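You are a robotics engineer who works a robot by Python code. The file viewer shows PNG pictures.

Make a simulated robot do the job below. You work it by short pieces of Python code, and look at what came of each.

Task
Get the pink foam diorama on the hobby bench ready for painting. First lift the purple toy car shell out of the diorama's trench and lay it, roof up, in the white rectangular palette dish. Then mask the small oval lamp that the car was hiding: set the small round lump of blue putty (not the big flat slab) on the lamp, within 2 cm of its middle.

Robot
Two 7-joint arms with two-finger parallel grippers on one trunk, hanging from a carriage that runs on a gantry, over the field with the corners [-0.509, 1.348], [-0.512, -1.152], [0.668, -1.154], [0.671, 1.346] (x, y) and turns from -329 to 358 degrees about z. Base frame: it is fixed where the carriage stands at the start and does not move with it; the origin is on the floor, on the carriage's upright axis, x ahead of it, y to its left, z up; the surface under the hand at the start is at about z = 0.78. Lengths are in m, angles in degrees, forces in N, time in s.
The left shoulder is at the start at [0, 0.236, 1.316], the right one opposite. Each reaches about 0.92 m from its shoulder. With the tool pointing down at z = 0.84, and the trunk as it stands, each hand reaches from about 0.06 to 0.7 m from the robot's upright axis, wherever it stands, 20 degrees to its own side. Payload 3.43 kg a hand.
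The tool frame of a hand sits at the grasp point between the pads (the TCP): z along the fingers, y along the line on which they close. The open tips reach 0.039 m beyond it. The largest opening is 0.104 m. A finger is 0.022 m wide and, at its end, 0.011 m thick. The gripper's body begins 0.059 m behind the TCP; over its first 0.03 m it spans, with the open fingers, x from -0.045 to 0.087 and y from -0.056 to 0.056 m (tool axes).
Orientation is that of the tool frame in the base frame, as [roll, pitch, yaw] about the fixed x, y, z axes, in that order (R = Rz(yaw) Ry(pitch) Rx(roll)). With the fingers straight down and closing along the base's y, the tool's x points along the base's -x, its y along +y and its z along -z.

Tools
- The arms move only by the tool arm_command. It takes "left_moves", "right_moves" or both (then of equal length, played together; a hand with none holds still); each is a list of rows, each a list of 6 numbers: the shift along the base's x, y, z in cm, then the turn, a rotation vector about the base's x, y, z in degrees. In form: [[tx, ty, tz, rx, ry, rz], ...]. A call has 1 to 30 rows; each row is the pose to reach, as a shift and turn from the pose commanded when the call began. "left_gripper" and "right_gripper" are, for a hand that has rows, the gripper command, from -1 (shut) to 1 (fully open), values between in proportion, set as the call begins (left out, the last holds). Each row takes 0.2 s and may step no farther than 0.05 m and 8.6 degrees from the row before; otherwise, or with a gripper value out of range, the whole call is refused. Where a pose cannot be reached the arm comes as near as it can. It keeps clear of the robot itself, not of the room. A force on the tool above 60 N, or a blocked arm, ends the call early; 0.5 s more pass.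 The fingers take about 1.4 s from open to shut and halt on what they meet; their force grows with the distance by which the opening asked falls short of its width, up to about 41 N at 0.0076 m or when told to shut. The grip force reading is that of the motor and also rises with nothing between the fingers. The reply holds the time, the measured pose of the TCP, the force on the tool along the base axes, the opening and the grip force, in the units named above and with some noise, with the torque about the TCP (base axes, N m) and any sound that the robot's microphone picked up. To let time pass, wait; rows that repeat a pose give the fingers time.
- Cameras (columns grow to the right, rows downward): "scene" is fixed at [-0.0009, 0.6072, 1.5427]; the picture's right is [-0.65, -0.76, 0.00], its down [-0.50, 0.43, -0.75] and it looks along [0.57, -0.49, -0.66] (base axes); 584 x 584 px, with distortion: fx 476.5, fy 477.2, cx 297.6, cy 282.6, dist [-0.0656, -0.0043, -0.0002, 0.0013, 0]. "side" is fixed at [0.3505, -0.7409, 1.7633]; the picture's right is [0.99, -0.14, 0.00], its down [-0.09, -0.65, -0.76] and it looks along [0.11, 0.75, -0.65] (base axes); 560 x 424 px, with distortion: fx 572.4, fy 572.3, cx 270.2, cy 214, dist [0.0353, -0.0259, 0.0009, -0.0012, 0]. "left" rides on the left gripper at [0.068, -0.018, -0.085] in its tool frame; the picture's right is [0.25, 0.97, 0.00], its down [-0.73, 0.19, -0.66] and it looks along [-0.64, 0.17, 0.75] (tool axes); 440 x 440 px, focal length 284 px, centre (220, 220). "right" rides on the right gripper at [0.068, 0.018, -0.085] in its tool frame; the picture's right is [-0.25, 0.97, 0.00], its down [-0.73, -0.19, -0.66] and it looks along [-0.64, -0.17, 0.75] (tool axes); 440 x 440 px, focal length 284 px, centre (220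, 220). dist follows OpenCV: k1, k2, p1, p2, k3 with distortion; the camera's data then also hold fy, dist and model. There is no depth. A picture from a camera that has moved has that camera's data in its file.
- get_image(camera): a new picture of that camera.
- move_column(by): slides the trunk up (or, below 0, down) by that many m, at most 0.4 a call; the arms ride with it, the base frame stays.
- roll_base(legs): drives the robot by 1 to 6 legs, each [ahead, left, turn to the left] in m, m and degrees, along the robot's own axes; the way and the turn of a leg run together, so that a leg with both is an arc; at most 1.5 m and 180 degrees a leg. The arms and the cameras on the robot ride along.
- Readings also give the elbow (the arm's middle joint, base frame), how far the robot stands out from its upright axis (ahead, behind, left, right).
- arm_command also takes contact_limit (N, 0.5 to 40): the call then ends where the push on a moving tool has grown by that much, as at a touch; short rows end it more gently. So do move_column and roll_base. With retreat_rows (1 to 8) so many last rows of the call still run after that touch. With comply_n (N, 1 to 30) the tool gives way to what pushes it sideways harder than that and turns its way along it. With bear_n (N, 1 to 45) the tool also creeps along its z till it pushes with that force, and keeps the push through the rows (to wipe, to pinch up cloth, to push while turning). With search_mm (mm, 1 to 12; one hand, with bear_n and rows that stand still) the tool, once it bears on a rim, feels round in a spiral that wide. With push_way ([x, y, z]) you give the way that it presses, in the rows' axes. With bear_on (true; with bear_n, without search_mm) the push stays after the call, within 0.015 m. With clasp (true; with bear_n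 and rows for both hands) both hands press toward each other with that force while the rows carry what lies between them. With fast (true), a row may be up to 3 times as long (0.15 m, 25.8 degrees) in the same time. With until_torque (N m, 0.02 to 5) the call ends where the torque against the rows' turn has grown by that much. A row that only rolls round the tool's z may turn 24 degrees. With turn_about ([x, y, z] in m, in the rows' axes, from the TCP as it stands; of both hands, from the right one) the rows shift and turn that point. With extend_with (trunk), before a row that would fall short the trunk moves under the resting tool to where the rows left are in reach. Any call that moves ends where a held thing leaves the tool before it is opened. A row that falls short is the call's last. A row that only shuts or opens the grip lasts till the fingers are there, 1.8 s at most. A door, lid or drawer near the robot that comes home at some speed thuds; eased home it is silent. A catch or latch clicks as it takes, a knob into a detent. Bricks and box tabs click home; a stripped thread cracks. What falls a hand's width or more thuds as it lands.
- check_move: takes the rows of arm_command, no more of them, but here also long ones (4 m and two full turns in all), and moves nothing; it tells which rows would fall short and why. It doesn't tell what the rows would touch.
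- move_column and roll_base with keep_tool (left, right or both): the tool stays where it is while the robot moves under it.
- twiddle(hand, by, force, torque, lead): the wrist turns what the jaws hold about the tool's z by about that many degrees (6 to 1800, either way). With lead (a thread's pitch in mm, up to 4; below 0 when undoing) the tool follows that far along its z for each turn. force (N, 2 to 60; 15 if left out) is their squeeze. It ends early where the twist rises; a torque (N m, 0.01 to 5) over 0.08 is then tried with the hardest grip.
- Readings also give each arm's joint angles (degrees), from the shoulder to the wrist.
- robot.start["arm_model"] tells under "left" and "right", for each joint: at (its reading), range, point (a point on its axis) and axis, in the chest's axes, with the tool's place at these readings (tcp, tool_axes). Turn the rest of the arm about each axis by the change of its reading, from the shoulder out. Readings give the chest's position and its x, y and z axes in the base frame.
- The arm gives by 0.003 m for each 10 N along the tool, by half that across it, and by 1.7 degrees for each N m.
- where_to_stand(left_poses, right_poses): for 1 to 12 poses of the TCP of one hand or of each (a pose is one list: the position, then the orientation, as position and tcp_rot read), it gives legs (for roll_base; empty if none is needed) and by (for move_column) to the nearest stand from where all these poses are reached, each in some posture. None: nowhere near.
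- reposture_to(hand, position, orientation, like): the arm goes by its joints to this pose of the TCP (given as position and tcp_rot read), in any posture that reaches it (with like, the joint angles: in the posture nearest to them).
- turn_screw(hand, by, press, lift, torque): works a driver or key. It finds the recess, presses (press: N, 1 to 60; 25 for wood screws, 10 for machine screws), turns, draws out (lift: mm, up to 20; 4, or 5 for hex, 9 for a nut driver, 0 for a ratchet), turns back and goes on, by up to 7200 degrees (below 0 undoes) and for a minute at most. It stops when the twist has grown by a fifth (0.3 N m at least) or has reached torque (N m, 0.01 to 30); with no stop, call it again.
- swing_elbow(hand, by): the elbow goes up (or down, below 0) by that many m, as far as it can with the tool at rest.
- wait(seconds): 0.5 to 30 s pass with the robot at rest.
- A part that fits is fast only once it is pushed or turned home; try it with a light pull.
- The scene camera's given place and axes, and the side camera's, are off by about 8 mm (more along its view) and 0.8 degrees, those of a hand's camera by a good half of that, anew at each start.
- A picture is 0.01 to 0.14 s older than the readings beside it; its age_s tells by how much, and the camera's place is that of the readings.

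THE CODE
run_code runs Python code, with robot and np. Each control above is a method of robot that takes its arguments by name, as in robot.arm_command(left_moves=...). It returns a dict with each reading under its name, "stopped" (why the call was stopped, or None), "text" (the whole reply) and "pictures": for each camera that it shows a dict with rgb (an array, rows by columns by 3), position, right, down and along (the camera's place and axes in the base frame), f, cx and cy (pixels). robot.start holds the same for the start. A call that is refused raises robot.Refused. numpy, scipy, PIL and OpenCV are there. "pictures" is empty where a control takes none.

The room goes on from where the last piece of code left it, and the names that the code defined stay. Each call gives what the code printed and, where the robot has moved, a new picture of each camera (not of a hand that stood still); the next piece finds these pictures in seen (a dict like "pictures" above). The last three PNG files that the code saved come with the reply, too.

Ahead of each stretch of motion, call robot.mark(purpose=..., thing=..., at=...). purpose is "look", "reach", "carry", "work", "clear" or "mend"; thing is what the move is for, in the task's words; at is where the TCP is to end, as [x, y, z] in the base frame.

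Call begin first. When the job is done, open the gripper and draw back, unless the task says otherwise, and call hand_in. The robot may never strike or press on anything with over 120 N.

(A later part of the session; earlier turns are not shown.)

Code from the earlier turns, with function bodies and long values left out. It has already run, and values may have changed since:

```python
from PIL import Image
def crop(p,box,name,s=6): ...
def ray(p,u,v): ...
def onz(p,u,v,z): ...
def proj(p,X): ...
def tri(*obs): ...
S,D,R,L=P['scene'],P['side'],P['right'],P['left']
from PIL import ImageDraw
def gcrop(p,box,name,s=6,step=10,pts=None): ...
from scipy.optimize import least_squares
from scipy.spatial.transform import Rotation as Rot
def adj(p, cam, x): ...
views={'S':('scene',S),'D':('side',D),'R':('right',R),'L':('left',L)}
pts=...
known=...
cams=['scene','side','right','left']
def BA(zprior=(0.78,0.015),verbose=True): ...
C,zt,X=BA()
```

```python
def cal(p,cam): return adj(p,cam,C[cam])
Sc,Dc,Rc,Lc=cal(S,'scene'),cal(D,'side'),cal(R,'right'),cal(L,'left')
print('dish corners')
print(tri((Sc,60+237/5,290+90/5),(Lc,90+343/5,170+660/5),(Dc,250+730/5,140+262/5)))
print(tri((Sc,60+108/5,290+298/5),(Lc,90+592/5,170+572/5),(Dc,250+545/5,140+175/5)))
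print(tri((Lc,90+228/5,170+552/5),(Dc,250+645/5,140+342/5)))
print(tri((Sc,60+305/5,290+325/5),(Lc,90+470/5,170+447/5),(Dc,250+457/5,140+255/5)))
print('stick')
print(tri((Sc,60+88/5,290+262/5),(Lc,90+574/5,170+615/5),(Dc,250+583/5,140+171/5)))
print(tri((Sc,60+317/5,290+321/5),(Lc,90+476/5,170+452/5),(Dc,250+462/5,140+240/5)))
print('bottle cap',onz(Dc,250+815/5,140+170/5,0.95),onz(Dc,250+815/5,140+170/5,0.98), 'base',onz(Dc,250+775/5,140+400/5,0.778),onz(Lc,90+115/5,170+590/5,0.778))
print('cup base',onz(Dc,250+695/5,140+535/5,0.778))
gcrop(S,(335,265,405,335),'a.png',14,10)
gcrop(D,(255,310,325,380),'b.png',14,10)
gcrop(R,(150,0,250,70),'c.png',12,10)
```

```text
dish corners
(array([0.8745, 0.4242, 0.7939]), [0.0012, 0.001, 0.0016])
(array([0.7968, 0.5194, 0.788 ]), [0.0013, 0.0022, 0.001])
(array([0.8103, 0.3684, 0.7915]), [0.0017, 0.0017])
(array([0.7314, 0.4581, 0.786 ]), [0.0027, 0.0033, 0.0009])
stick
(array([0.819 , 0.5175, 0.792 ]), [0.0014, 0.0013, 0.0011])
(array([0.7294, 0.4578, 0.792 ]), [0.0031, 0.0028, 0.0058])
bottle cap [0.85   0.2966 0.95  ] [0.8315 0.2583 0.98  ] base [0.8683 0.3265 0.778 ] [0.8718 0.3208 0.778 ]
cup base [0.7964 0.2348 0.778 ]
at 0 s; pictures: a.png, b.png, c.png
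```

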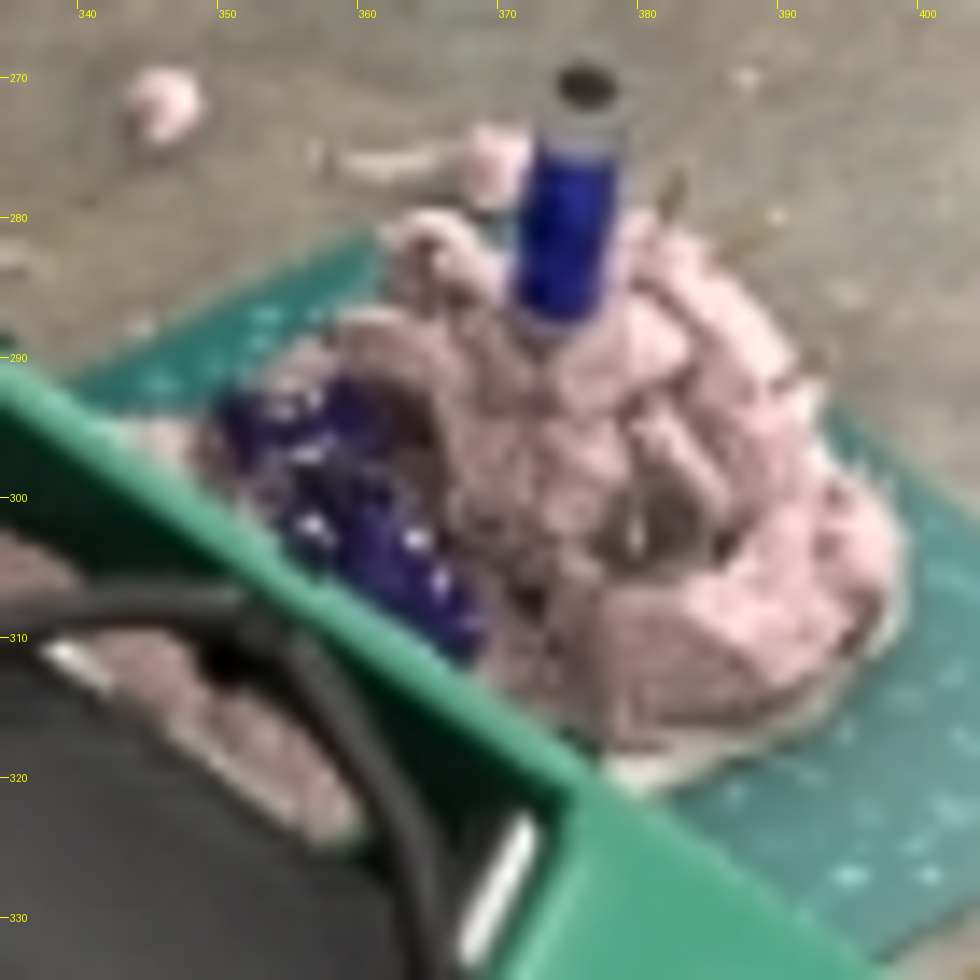

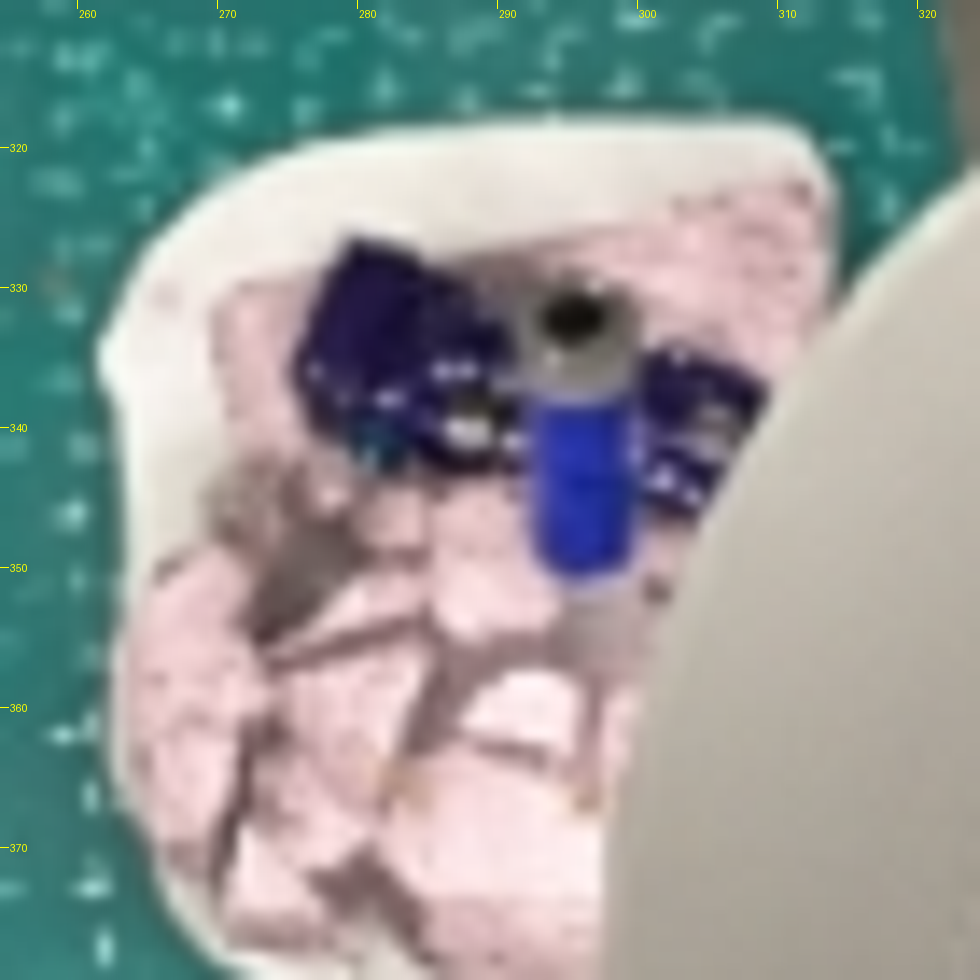

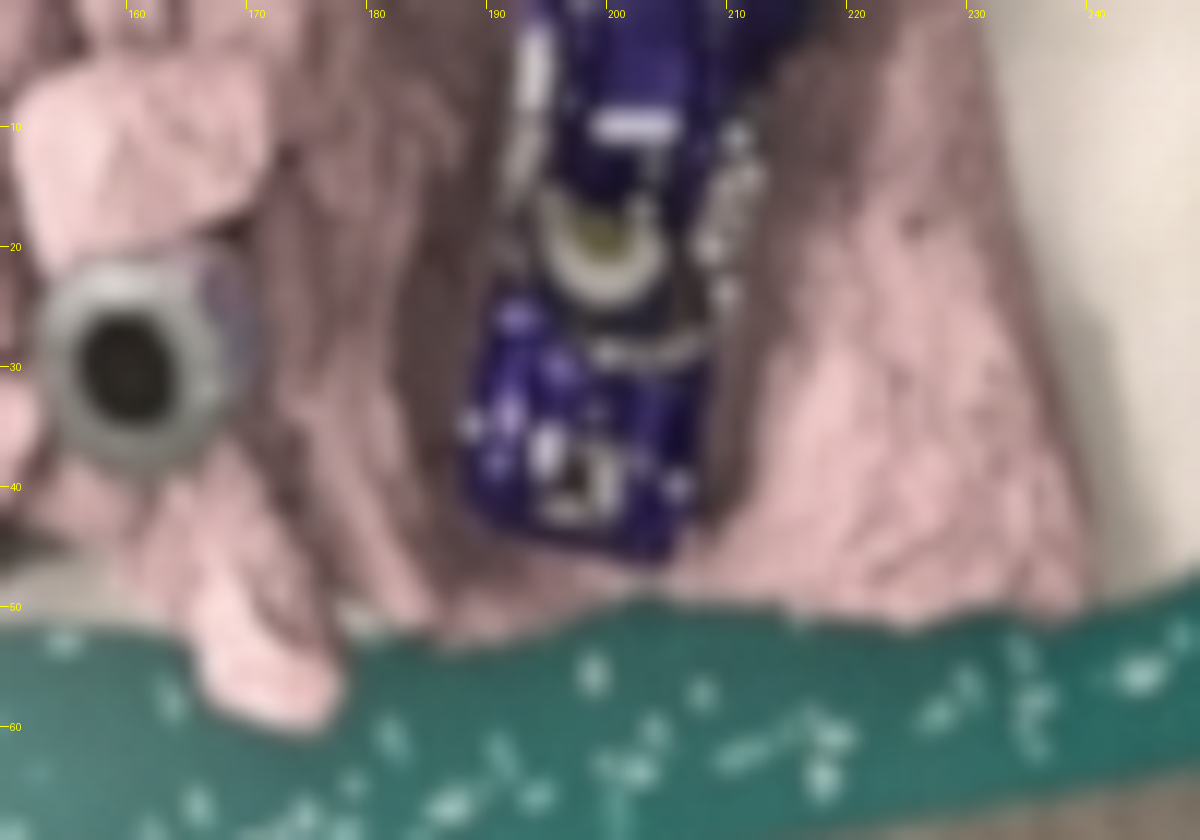

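```python
print('front L',tri((Rc,150+670/12,565/12),(Sc,335+222/14,265+405/14)))
print('front R',tri((Rc,150+465/12,510/12),(Sc,335+365/14,265+380/14)))
print('rear R',tri((Dc,255+295/14,310+385/14),(Sc,335+480/14,265+640/14)))
for z in (0.80,0.81,0.82):
    print(z,'rear L',onz(Dc,255+350/14,310+240/14,z),'rear R',onz(Dc,255+295/14,310+385/14,z),'hood',onz(Dc,255+710/14,310+420/14,z),onz(Rc,150+575/12,480/12,z))
print('hood thing',tri((Dc,255+710/14,310+420/14),(Rc,150+575/12,480/12),(Sc,335+290/14,265+405/14)))
print('chimney base',tri((Dc,255+582/14,310+550/14),(Sc,335+558/14,265+305/14)))
print('desk lamp',tri((Dc,381,388),(Sc,533,22)))
print('booth corners',onz(Lc,90+725/5,170+430/5,0.778))
print('can base',onz(Lc,90+860/5,170+285/5,0.778))
print('shelf',tri((Sc,20,30),(Dc,560,60)))
Image.fromarray(S['rgb']).resize((1168,1168),Image.BICUBIC).save('a.png')
Image.fromarray(D['rgb']).resize((1120,848),Image.BICUBIC).save('b.png')
poses=[[0.50,-0.01,0.84,180,0,160],[0.80,0.44,0.82,180,0,130],[0.80,0.44,0.95,180,0,130],[0.5626,0.5233,0.82,180,0,180]]
for h in ('right_poses','left_poses'):
    try: print(h,robot.where_to_stand(**{h:poses})['text'])
    except Exception as e: print(e)
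```

```text
front L (array([ 0.5445, -0.0256,  0.8004]), [0.0005, 0.0005])
front R (array([ 0.5327, -0.0462,  0.8021]), [0.0012, 0.0012])
rear R (array([ 0.4757, -0.0146,  0.8041]), [0.0004, 0.0004])
0.8 rear L [0.4881 0.0133 0.8   ] rear R [ 0.4758 -0.0117  0.8   ] hood [ 0.5347 -0.0267  0.8   ] [ 0.5345 -0.0331  0.8   ]
0.81 rear L [0.4867 0.0055 0.81  ] rear R [ 0.4746 -0.0192  0.81  ] hood [ 0.5328 -0.034   0.81  ] [ 0.5331 -0.032   0.81  ]
0.82 rear L [ 0.4852 -0.0023  0.82  ] rear R [ 0.4733 -0.0267  0.82  ] hood [ 0.5309 -0.0414  0.82  ] [ 0.5318 -0.0309  0.82  ]
hood thing (array([ 0.5337, -0.0314,  0.8053]), [0.0007, 0.0011, 0.0008])
chimney base (array([ 0.5079, -0.0643,  0.8249]), [0.0001, 0.0001])
desk lamp (array([ 0.4957, -0.4684,  1.3256]), [0.0072, 0.0072])
booth corners [0.7044 0.5507 0.778 ]
can base [0.6186 0.5754 0.778 ]
shelf (array([1.1538, 0.3348, 1.2645]), [0.0622, 0.0622])
right_poses legs: [[0.375, 0.375, 0.0]]
by: -0.1
left_poses legs: [[0.3, 0.0, 0.0]]
by: -0.1
at 0 s; pictures: scene, side, a.png, b.png
```

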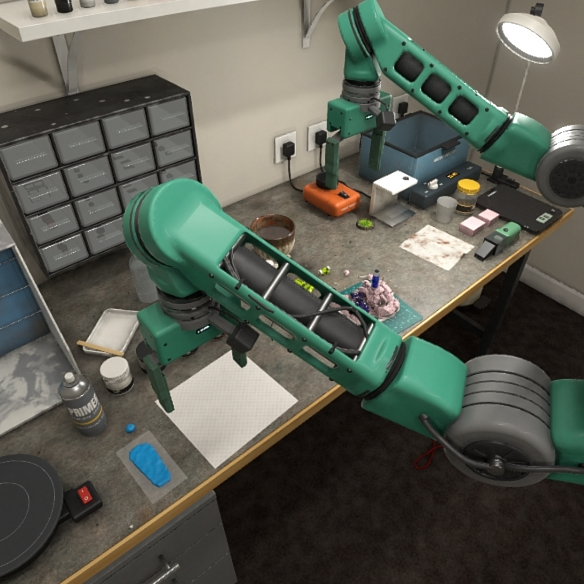

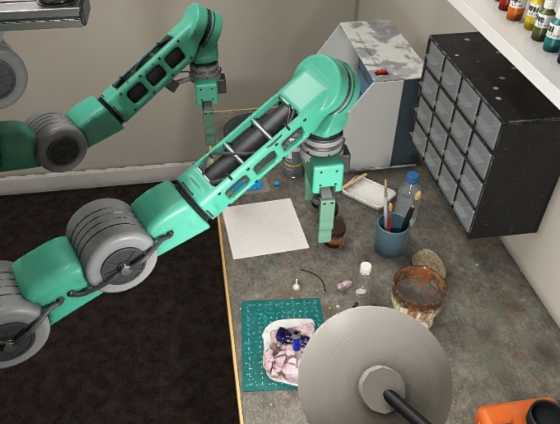

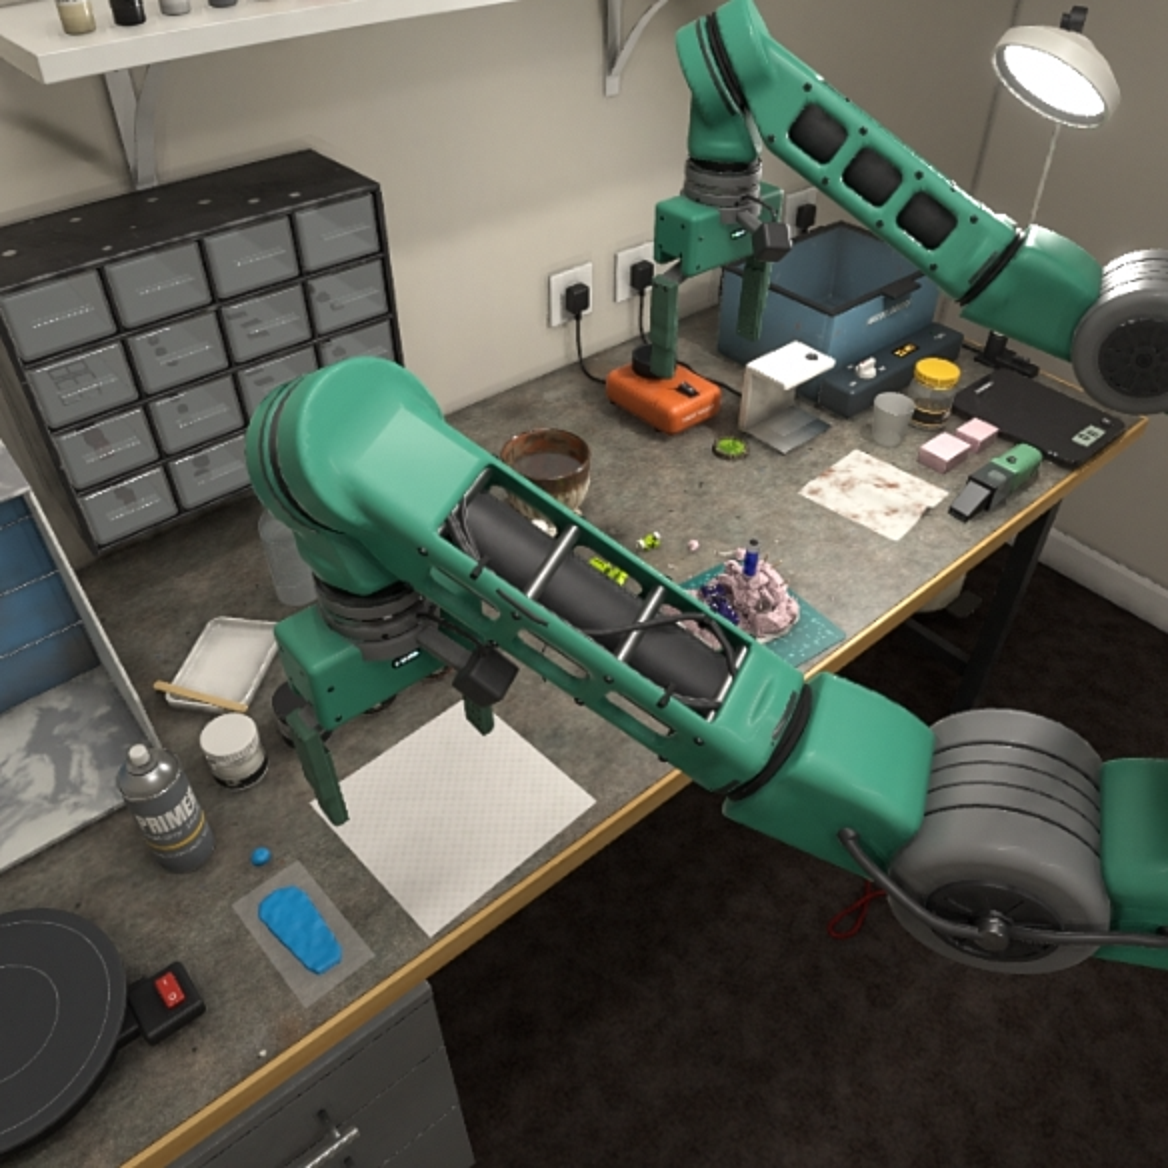

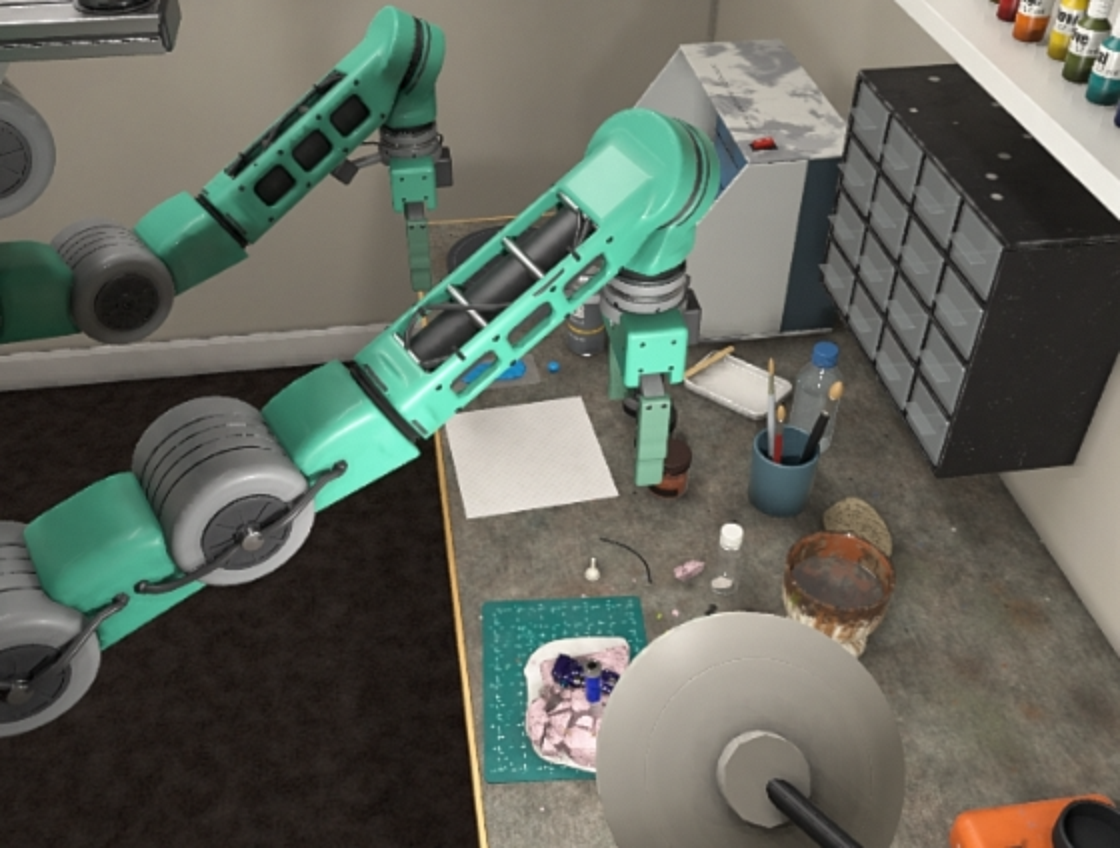

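```python
AM=robot.start['arm_model']
def fk(h,q):
    m=AM[h];T=np.eye(4);pts_=[]
    for i in range(7):
        a=np.array(m['axis'][i],float);a/=np.linalg.norm(a);p=np.array(m['point'][i])
        pts_.append((T@np.r_[p,1])[:3])
        Rm=Rot.from_rotvec(a*np.radians(q[i]-m['at'][i])).as_matrix()
        M=np.eye(4);M[:3,:3]=Rm;M[:3,3]=p-Rm@p;T=T@M
    return (T@np.r_[m['tcp'],1])[:3],T[:3,:3]@np.array(m['tool_axes']).T,np.array(pts_)
def E(rpy):return Rot.from_euler('xyz',rpy,degrees=True)
def ik(h,pos,Rm,stand=(0,0,0),cz=1.315,q0=None):
    Rb=Rot.from_euler('z',stand[2],degrees=True).as_matrix();o=np.array([stand[0],stand[1],cz])
    p=Rb.T@(np.array(pos)-o);Rt=Rb.T@Rm.as_matrix()
    rg=np.array(AM[h]['range']);q0=np.array(AM[h]['at'] if q0 is None else q0,float);q0=np.clip(q0,rg[:,0]+.1,rg[:,1]-.1)
    def f(q):
        t,Rr,_=fk(h,q);return np.r_[(t-p)*1000,np.degrees(Rot.from_matrix(Rr@Rt.T).as_rotvec())*3,(q-q0)*0.003]
    s=least_squares(f,q0,bounds=(rg[:,0],rg[:,1]))
    J=fk(h,s.x)[2]@Rb.T+o
    return s.x.round(0),np.linalg.norm(s.fun[:3]).round(1),(np.linalg.norm(s.fun[3:6])/3).round(1),J
print('car',ik('right',[0.507,-0.017,0.84],E([180,0,149]))[:3])
for stand in [(0.17,0.35,20),(0.2,0.3,30),(0.2,0.35,20),(0.2,0.4,15)]:
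    print(stand)
    for n,p,r in [('dish',[0.808,0.437,0.82],[180,0,145]),('dish hi',[0.808,0.437,1.0],[180,0,145]),('putty',[0.5626,0.5233,0.818],[180,0,220]),('lamp',[0.51,-0.02,0.835],[180,0,149]),('lamp2',[0.51,-0.02,0.835],[180,0,239]),('lamp hi',[0.51,-0.02,0.95],[180,0,149])]:
        q,e,er,J=ik('right',p,E(r),stand);print('  ',n,q,e,er,J[3],J[5])
print('cabinet top front right',tri((Sc,379/2,186/2),(Dc,1003/2,246/2)))
print('cabinet bottom front left',tri((Sc,97/2,550/2),(Dc,822/2,285/2)))
print('booth top front corner',tri((Sc,28/2,487/2),(Dc,745/2,165/2)))
# shelf front edge: intersect planes
def plane(p,a,b):
    o,d1=ray(p,*a);_,d2=ray(p,*b);n=np.cross(d1,d2);return n,n@o
n1,c1=plane(Sc,(22,41),(250,1));n2,c2=plane(Dc,(447,1),(559,105))
print('shelf edge',np.linalg.solve(np.array([n1,n2,[0,1,0]]),[c1,c2,0.3]))
print('bottle top',[onz(Dc,825/2,348/2,z) for z in (0.9,0.92,0.94)])
```

```text
car (array([-22.,  35., -13.,  77., 131., 135., 172.]), np.float64(23.3), np.float64(12.9))
(0.17, 0.35, 20)
   dish [ -4.  49. -13.  54. 148. 118. 172.] 52.1 29.3 [0.4755 0.2293 1.099 ] [0.8189 0.3837 1.0615]
   dish hi [ -9.  55. -13.  68. 113. 155. 172.] 24.3 7.1 [0.4872 0.2579 1.1289] [0.8076 0.4336 1.2273]
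   putty [-32.  -3.  44.  51. 143. 112. 155.] 0.0 0.0 [0.3286 0.2269 1.0564] [0.5626 0.5233 1.0325]
   lamp [ 50. -44.  42.  99. 139. 121. 140.] 0.0 0.0 [0.1817 0.1677 1.0357] [ 0.51   -0.02    1.0495]
   lamp2 [ 50. -49.  51.  94. 140. 118.  51.] 0.0 0.0 [0.1815 0.1679 1.0483] [ 0.51   -0.02    1.0495]
   lamp hi [ 50. -45.  50. 109. 116. 152. 117.] 0.0 0.0 [0.1989 0.1579 1.0429] [ 0.51   -0.02    1.1645]
(0.2, 0.3, 30)
   dish [ -1.  43. -13.  65. 133. 135. 172.] 59.6 27.2 [0.5087 0.2116 1.075 ] [0.832  0.4082 1.0699]
   dish hi [ -5.  48. -13.  80. 105. 164. 172.] 10.5 4.6 [0.5187 0.2348 1.0965] [0.8123 0.4385 1.2209]
   putty [-30.  -6.  44.  54. 143. 114. 163.] 0.0 0.0 [0.3749 0.1952 1.0514] [0.5626 0.5233 1.0325]
   lamp [ 61. -56.  36. 114. 142. 116. 142.] 0.0 0.0 [0.186  0.1752 1.0595] [ 0.51   -0.02    1.0495]
   lamp2 [ 61. -60.  42. 110. 143. 113.  53.] 0.0 0.0 [0.1863 0.175  1.0691] [ 0.51   -0.02    1.0495]
   lamp hi [ 61. -54.  39. 128. 120. 148. 120.] 0.0 0.0 [0.1997 0.1669 1.0551] [ 0.51   -0.02    1.1645]
(0.2, 0.35, 20)
   dish [ -6.  45. -13.  61. 140. 127. 172.] 52.2 26.9 [0.4879 0.231  1.0828] [0.8265 0.3988 1.0642]
   dish hi [-10.  51. -13.  76. 109. 160. 172.] 13.5 4.5 [0.5    0.2561 1.1078] [0.8115 0.4377 1.2225]
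   putty [-34.  -8.  45.  55. 142. 114. 157.] 0.0 0.0 [0.343  0.2156 1.0496] [0.5626 0.5233 1.0325]
   lamp [ 53. -48.  40. 105. 139. 120. 137.] 0.0 0.0 [0.1923 0.1855 1.0418] [ 0.51   -0.02    1.0495]
   lamp2 [ 53. -53.  48. 100. 141. 117.  49.] 0.0 0.0 [0.1923 0.1855 1.0535] [ 0.51   -0.02    1.0495]
   lamp hi [ 53. -48.  48. 115. 117. 151. 115.] 0.0 0.0 [0.2084 0.1751 1.0455] [ 0.51   -0.02    1.1645]
(0.2, 0.4, 15)
   dish [ -7.  44. -13.  61. 142. 124. 172.] 44.1 24.0 [0.4737 0.2586 1.0811] [0.8236 0.4009 1.0597]
   dish hi [-11.  50. -13.  77. 113. 156. 172.] 7.6 2.8 [0.4863 0.2808 1.1032] [0.8107 0.4373 1.2192]
   putty [-34. -13.  47.  60. 142. 115. 151.] 0.0 0.0 [0.3162 0.2363 1.0436] [0.5626 0.5233 1.0325]
   lamp [ 53. -42.  44.  96. 138. 121. 132.] 0.0 0.0 [0.2107 0.211  1.0344] [ 0.51   -0.02    1.0495]
   lamp2 [ 53. -47.  53.  90. 140. 118.  43.] 0.0 0.0 [0.2104 0.2112 1.0478] [ 0.51   -0.02    1.0495]
   lamp hi [ 53. -43.  54. 104. 117. 151. 110.] 0.0 0.0 [0.2257 0.1994 1.0452] [ 0.51   -0.02    1.1645]
cabinet top front right (array([0.9167, 0.1165, 1.1942]), [0.0022, 0.0022])
cabinet bottom front left (array([0.9282, 0.5051, 0.8989]), [0.0039, 0.0039])
booth top front corner (array([0.8131, 0.5475, 1.0657]), [0.0054, 0.0054])
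shelf edge [0.8259 0.3    1.3724]
bottle top [array([0.8796, 0.3606, 0.9   ]), array([0.8673, 0.3351, 0.92  ]), array([0.855 , 0.3096, 0.94  ])]
at 0 s; pictures: none, as the robot has not moved
```

```python
dl=tri((Dc,375,385),(Sc,527,42));print('shade centre',dl, 'radius',77/572*np.linalg.norm(dl[0]-Dc['position']))
for stand in [(0.035,0.17,-52),(0.05,0.18,-50),(0.03,0.19,-58)]:
    print(stand)
    for n,p,r in [('car',[0.507,-0.017,0.84],[180,0,149]),('car hi',[0.507,-0.017,0.95],[180,0,149]),('dish',[0.808,0.437,0.82],[180,0,138]),('dish hi',[0.808,0.437,0.95],[180,0,138]),('putty',[0.5626,0.5233,0.818],[180,0,220]),('putty hi',[0.5626,0.5233,0.95],[180,0,220]),('lamp',[0.51,-0.02,0.835],[180,0,149])]:
        q,e,er,J=ik('left',p,E(r),stand);print('  ',n,q,e,er,J[3],J[5])
    dm=[]
    for t in np.linspace(0,1,21):
        a=np.radians(stand[2]*t);w=np.array(stand[:2])*t+np.array([[np.cos(a),-np.sin(a)],[np.sin(a),np.cos(a)]])@[0.5437,-0.005]
        dm.append(np.linalg.norm(w-dl[0][:2]))
    print('   right wrist',w,'min dist to shade',min(dm))
gcrop(D,(290,120,370,250),'a.png',7,10)
gcrop(S,(120,280,270,420),'b.png',7,10)
```

```text
shade centre (array([ 0.4947, -0.4487,  1.2928]), [0.0003, 0.0003]) radius 0.07530923482349551
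(0.035, 0.17, -52)
   car [  3. -23.  58.  61. 140. 118. 159.] 0.0 0.0 [0.26   0.2698 1.0555] [ 0.5069 -0.017   1.0545]
   car hi [  3. -22.  63.  70. 123. 144. 142.] 0.0 0.0 [0.2684 0.26   1.0667] [ 0.5069 -0.017   1.1645]
   dish [ 64.  27.  30.  27. 149. 101.  95.] 0.0 0.0 [0.4457 0.3618 1.1139] [0.808  0.4371 1.0345]
   dish hi [ 64.  21.  47.  32. 137. 124.  83.] 0.0 0.0 [0.4384 0.3603 1.1377] [0.808  0.4371 1.1645]
   putty [ 83. -32.  60.  65. 143. 113. 151.] 0.0 0.0 [0.2398 0.3267 1.0522] [0.5625 0.5233 1.0325]
   putty hi [ 83. -32.  65.  78. 122. 145. 131.] 0.0 0.0 [0.2512 0.3336 1.063 ] [0.5625 0.5233 1.1645]
   lamp [  3. -22.  58.  59. 141. 116. 159.] 0.0 0.0 [0.2628 0.2666 1.0555] [ 0.5099 -0.02    1.0495]
   right wrist [ 0.3658 -0.2615] min dist to shade 0.22302114069797718
(0.05, 0.18, -50)
   car [ -2. -21.  58.  59. 141. 117. 161.] 0.0 0.0 [0.2719 0.2796 1.0559] [ 0.5069 -0.017   1.0545]
   car hi [ -2. -20.  62.  69. 124. 143. 144.] 0.0 0.0 [0.2797 0.2697 1.0674] [ 0.5069 -0.017   1.1645]
   dish [ 60.  22.  34.  29. 148. 102.  96.] 0.0 0.0 [0.4423 0.3702 1.1057] [0.808  0.4371 1.0345]
   dish hi [ 60.  17.  50.  34. 136. 126.  83.] 0.0 0.0 [0.4372 0.3693 1.1309] [0.808  0.4371 1.1645]
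   putty [ 80. -36.  60.  69. 143. 113. 153.] 0.0 0.0 [0.2353 0.3342 1.052 ] [0.5625 0.5233 1.0325]
   putty hi [ 80. -35.  64.  82. 122. 146. 132.] 0.0 0.0 [0.2475 0.3413 1.0602] [0.5625 0.5233 1.1645]
   lamp [ -2. -20.  57.  58. 141. 116. 162.] 0.0 0.0 [0.2746 0.2763 1.056 ] [ 0.5099 -0.02    1.0495]
   right wrist [ 0.3957 -0.2397] min dist to shade 0.2311027908127711
(0.03, 0.19, -58)
   car [  8. -25.  59.  62. 140. 118. 160.] 0.0 0.0 [0.2645 0.2736 1.0547] [ 0.5069 -0.017   1.0545]
   car hi [  8. -23.  63.  72. 123. 144. 142.] 0.0 0.0 [0.273  0.2634 1.0651] [ 0.5069 -0.017   1.1645]
   dish [ 70.  23.  33.  28. 148. 102.  94.] 0.0 0.0 [0.4448 0.3603 1.1081] [0.808  0.4371 1.0345]
   dish hi [ 70.  18.  49.  33. 136. 125.  82.] 0.0 0.0 [0.439  0.3591 1.133 ] [0.808  0.4371 1.1645]
   putty [ 90. -34.  60.  67. 143. 113. 151.] 0.0 0.0 [0.2423 0.3226 1.0522] [0.5625 0.5233 1.0325]
   putty hi [ 90. -33.  65.  80. 122. 145. 130.] 0.0 0.0 [0.2538 0.3298 1.0622] [0.5625 0.5233 1.1645]
   lamp [  8. -23.  58.  60. 141. 117. 160.] 0.0 0.0 [0.2673 0.2704 1.0546] [ 0.5099 -0.02    1.0495]
   right wrist [ 0.3139 -0.2737] min dist to shade 0.2264852890612906
at 0 s; pictures: a.png, b.png
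```

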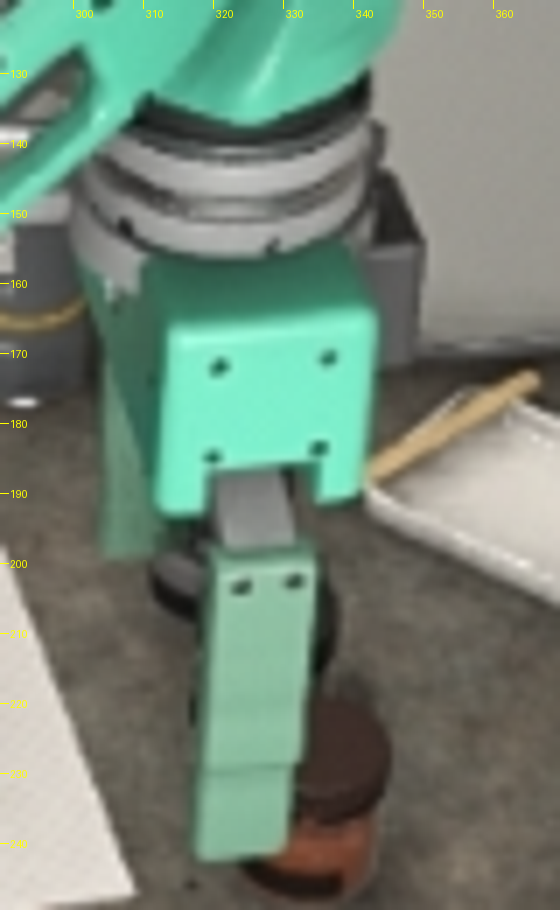

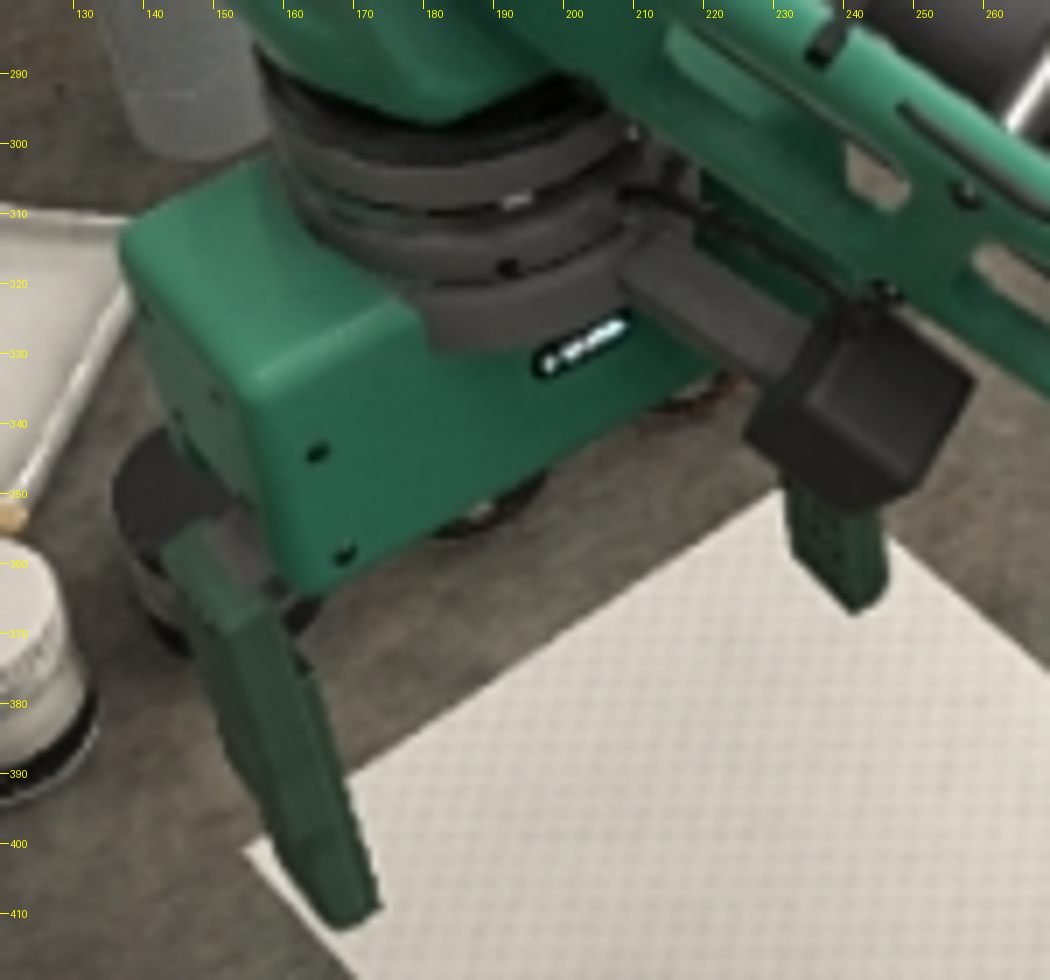

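```python
robot.mark(purpose="reach",thing="purple toy car shell",at=[0.507,-0.017,0.84])
r=robot.roll_base(legs=[[-0.025,0.182,-54]])
print(r['text'])
```

```text
t: 2.9
left_position: [0.6366, 0.1086, 1.0651]
left_tcp_rot: [180.0, 0.0, 124.7]
left_force: [0.8, 0.0, -1.3]
left_moment: [0.0, -0.02, -0.01]
left_finger_gap: 0.1039
left_finger_force: 0.0
left_joint angles: [28.0, -30.4, 93.4, 55.0, 105.8, 163.9, 77.8]
left_elbow: [0.3283, 0.2669, 1.1378]
right_position: [0.3671, -0.2805, 1.1493]
right_tcp_rot: [179.9, 0.0, 124.7]
right_force: [0.1, 0.3, -0.5]
right_moment: [0.0, -0.01, 0.02]
right_finger_gap: 0.1042
right_finger_force: 0.1
right_joint angles: [-23.0, 30.0, 62.5, 25.6, 105.9, 163.9, 128.8]
right_elbow: [0.0717, -0.0935, 1.2201]
trunk travel left (down, up): [-0.489, 0.151]
robot x, y, heading: [0.0634, 0.1692, -55.4]
stands out: [0.607, 0.16, 0.503, 0.329]
chest position: [0.0625, 0.1697, 1.3148]
chest axes: [[0.5689, -0.8224, 0.0001], [0.8224, 0.5689, -0.0001], [0.0, 0.0001, 1.0]]
at 3 s; pictures: scene, right, left, side
```

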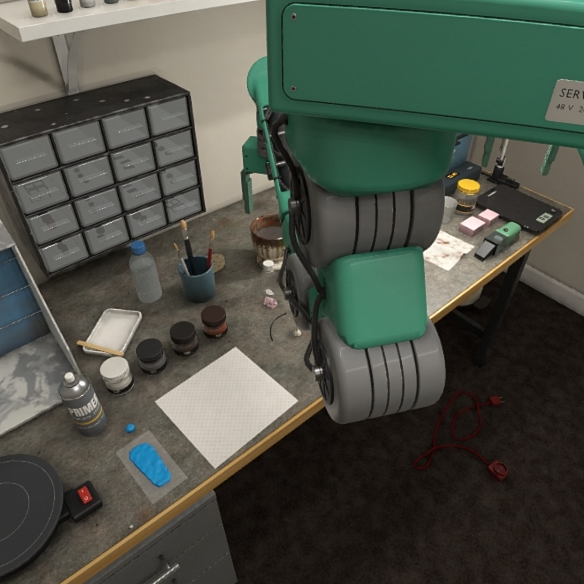

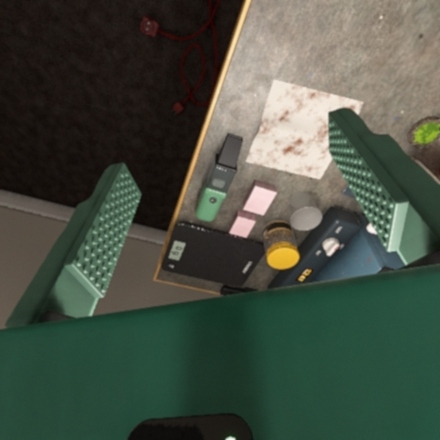

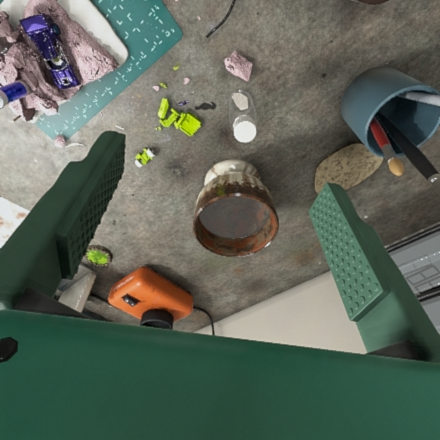

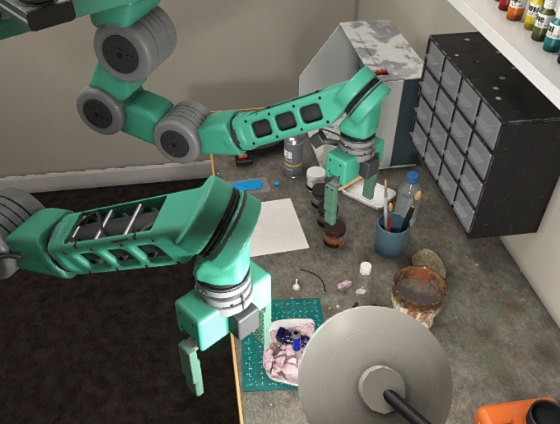

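```python
L1=seen['left'];S1=seen['scene'];D1=seen['side']
gcrop(L1,(0,0,140,140),'a.png',8,10)
gcrop(L1,(120,0,300,180),'b.png',6,10)
gcrop(S1,(60,220,240,410),'c.png',6,10)
```

```text
at 3 s; pictures: a.png, b.png, c.png
```

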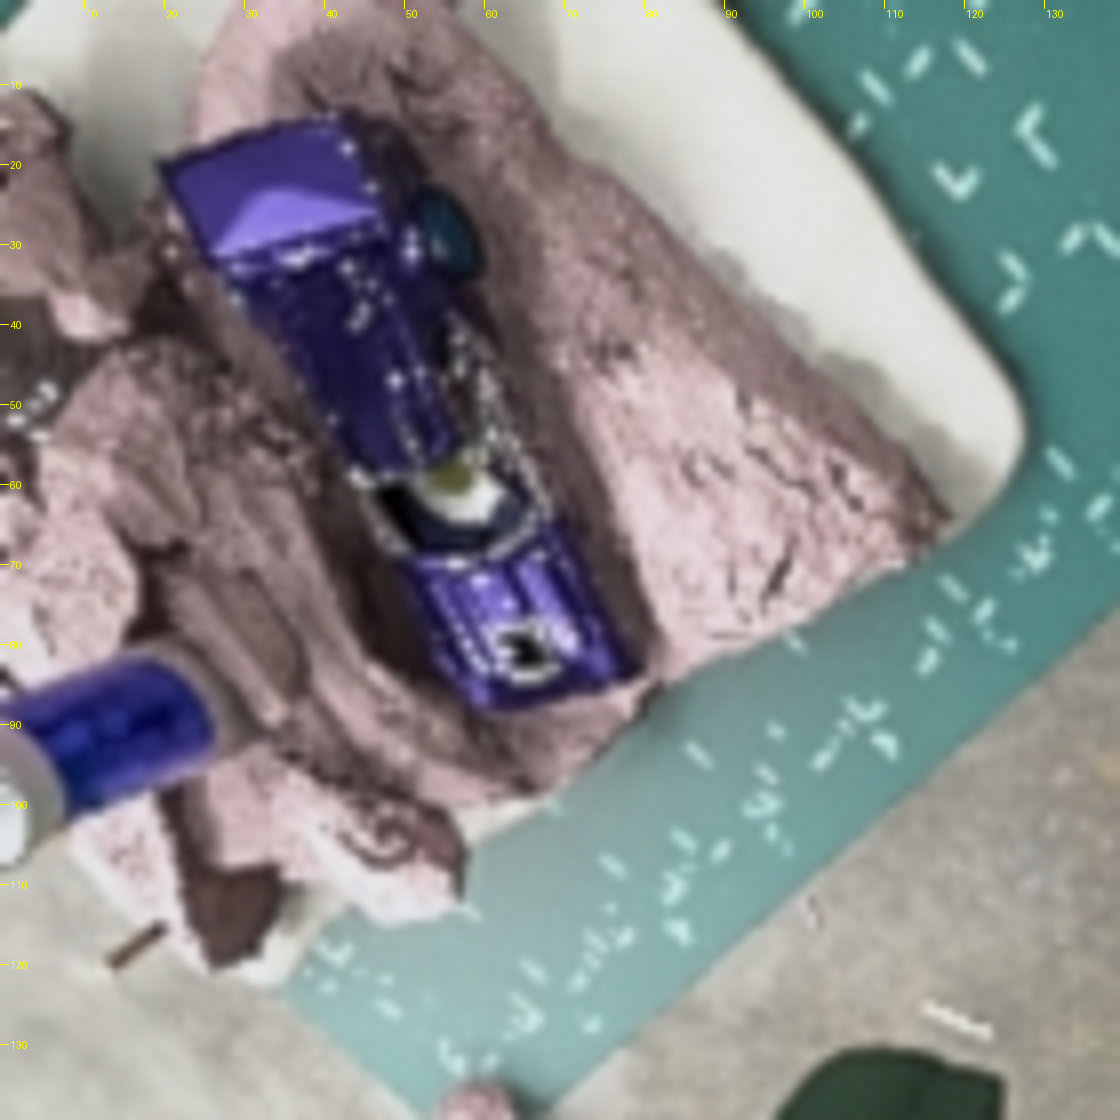

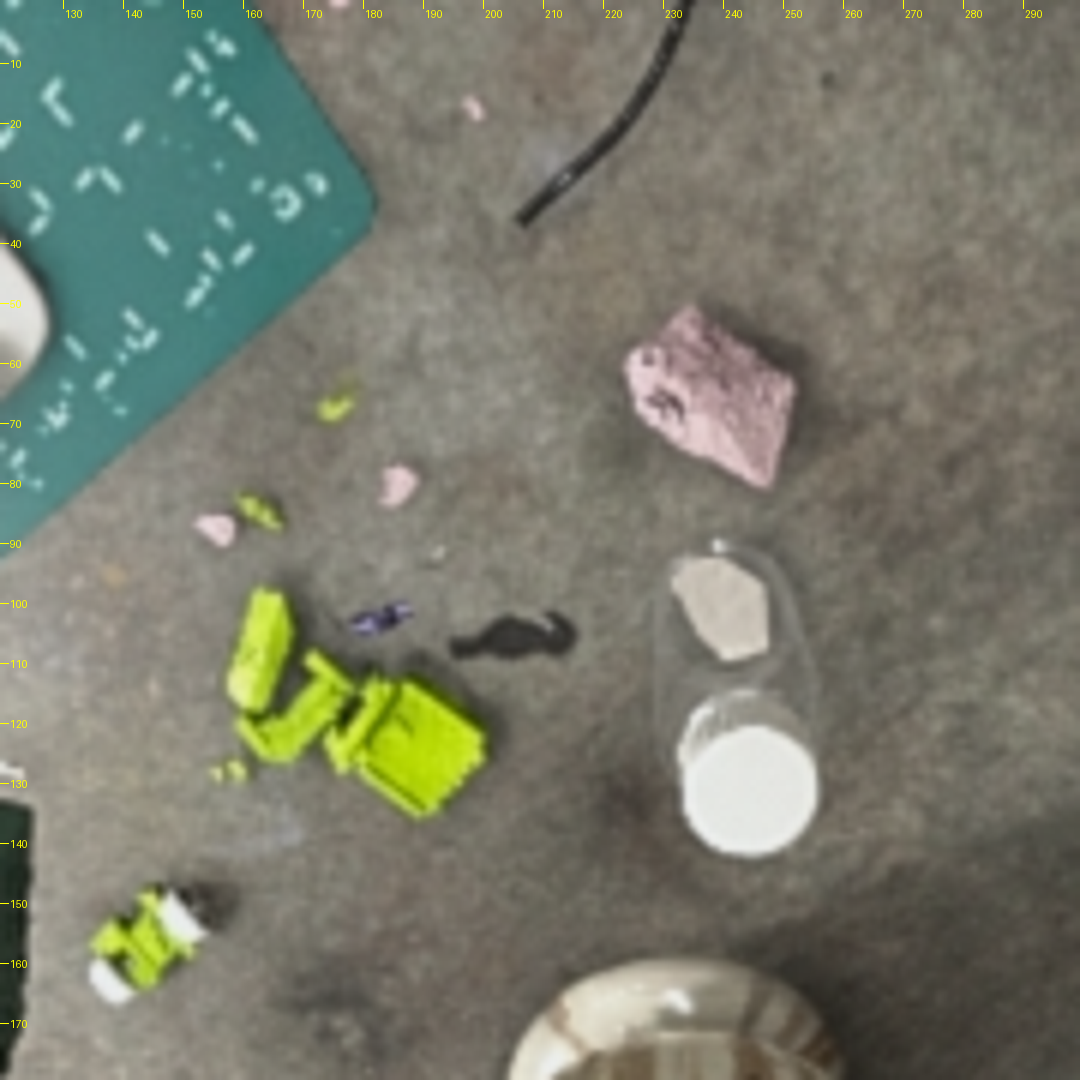

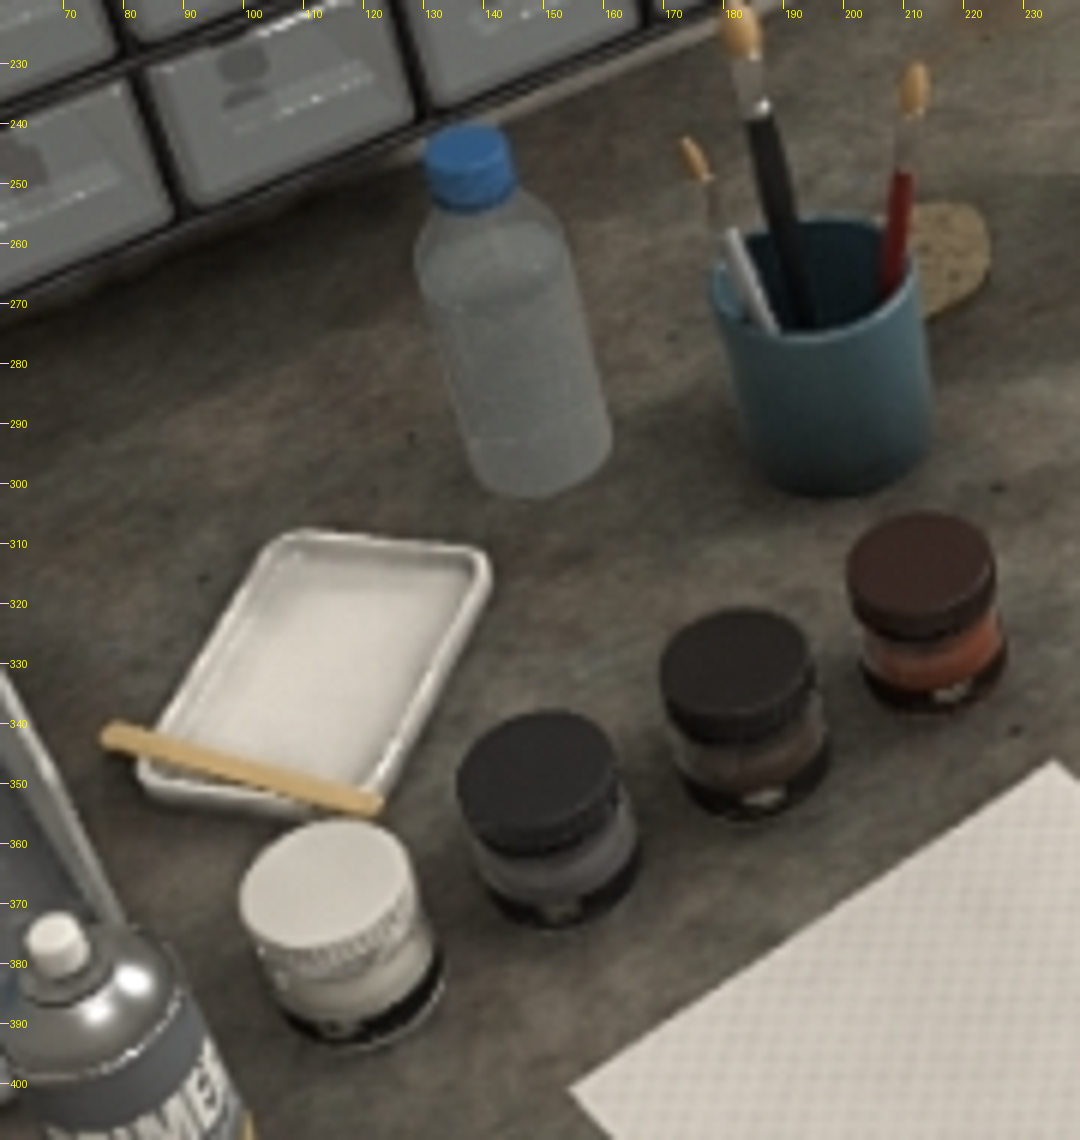

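```python
views['L1']=('left',L1)
pts['wire2'][1]['L1']=(120+518/6,221/6)
pts['mat1'][1]['L1']=(120+382/6,214/6)
pts['sp1'][1]['L1']=(120+398/6,484/6)
pts['sp2'][1]['L1']=(120+335/6,408/6)
pts['cap'][1]['L1']=(120+750/6,793/6)
pts['toy'][1]['L1']=(120+146/6,945/6)
pts['sp3']=(0.001,dict(L1=(120+473/6,107/6),R=(943/3,147/3),D=(210+643/6,170+720/6)))
pts['sp4']=(None,dict(L1=(120+216/6,528/6),R=(110+724/5,397/5)))
pts['stickw']=(0.001,dict(L1=(957/8,1018/8),R=(110+484/5,468/5)))
pts['hood']=(None,dict(L1=(525/8,650/8),R=(150+577/12,480/12)))
pts['dome']=(None,dict(L1=(452/8,475/8),R=(150+602/12,232/12)))
pts['bcap']=(None,dict(S=(60+467/6,220+148/6),D=(250+815/5,140+172/5)))
C,zt,X=BA()
Sc,Dc,Rc,Lc,L1c=cal(S,'scene'),cal(D,'side'),cal(R,'right'),cal(L,'left'),cal(L1,'left')
print('spoiler L',tri((L1c,345/8,113/8),(Dc,255+350/14,310+240/14)))
print('spoiler R',tri((L1c,160/8,163/8),(Dc,255+295/14,310+385/14),(Sc,335+480/14,265+640/14)))
print('front L',tri((L1c,640/8,675/8),(Rc,150+670/12,565/12)))
print('front R',tri((L1c,478/8,708/8),(Rc,150+465/12,510/12)))
print('roof front',tri((L1c,405/8,468/8),(Rc,150+635/12,135/12)))
print('foam corner',tri((L1c,948/8,520/8),(Rc,150+1085/12,600/12),(Dc,255+815/14,310+185/14)))
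```

```text
zt 0.7780401702929869 0.003097808719588999
scene [ 0.376   0.291  -0.4113] [-0.0021 -0.0098  0.0007]
side [0.1739 0.1213 0.0398] [ 0.0021 -0.0012 -0.0011]
right [-0.274  -0.795   0.0357] [-0.0023  0.0057 -0.0092]
left [ 0.1613 -0.0075  0.1642] [-0.0023 -0.0035 -0.0086]
A [0.4097 0.245  0.7783]
B [0.3963 0.4451 0.7785]
C [0.5868 0.4575 0.7781]
Dd [0.5998 0.2572 0.7785]
W1 [0.5375 0.4965 0.7779]
W2 [0.5339 0.5642 0.7782]
W3 [0.4097 0.5572 0.778 ]
W4 [0.4126 0.4902 0.7779]
wire1 [0.5622 0.1861 0.7792]
wire2 [0.6071 0.11   0.7792]
mat1 [0.5896 0.0912 0.78  ]
mat2 [ 0.3925 -0.1183  0.7797]
rag1 [ 0.6069 -0.2879  0.779 ]
rag2 [ 0.6212 -0.4351  0.779 ]
pl1 [ 0.6759 -0.3391  0.7831]
pl2 [ 0.6749 -0.4413  0.7908]
lump [ 0.616  -0.0958  0.7847]
toy [ 0.6569 -0.0575  0.785 ]
chim [ 0.5034 -0.0671  0.875 ]
putty [0.5597 0.5215 0.7827]
cap [0.6885 0.0937 0.8687]
sp1 [0.6245 0.0606 0.7804]
sp2 [0.6062 0.0608 0.7791]
spot [0.6205 0.2588 0.7781]
noz [0.6161 0.5716 0.9203]
wjar [0.6649 0.4907 0.833 ]
sp3 [0.5888 0.1156 0.7793]
sp4 [0.6056 0.0262 0.7813]
stickw [ 0.6069 -0.0504  0.7792]
hood [ 0.5314 -0.0379  0.8057]
dome [ 0.5116 -0.0293  0.7971]
bcap [0.8628 0.3193 0.9302]
{'knownS(170.0, 410.8)': array([-1.1, -3.4]), 'knownS(243.0, 365.6)': array([-1.9, -2.9]), 'knownD(324.6666666666667, 242.33333333333331)': array([-1.1, -0.7])}
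spoiler L (array([0.4845, 0.0032, 0.8069]), [0.0002, 0.0002])
spoiler R (array([ 0.4723, -0.02  ,  0.8055]), [0.0011, 0.0007, 0.0008])
front L (array([ 0.5431, -0.0312,  0.8001]), [0.0003, 0.0003])
front R (array([ 0.531 , -0.0509,  0.8047]), [0.0001, 0.0001])
roof front (array([ 0.5066, -0.024 ,  0.8113]), [0.0037, 0.0037])
foam corner (array([0.5597, 0.015 , 0.7906]), [0.001, 0.0015, 0.0011])
at 3 s; pictures: none, as the robot has not moved
```

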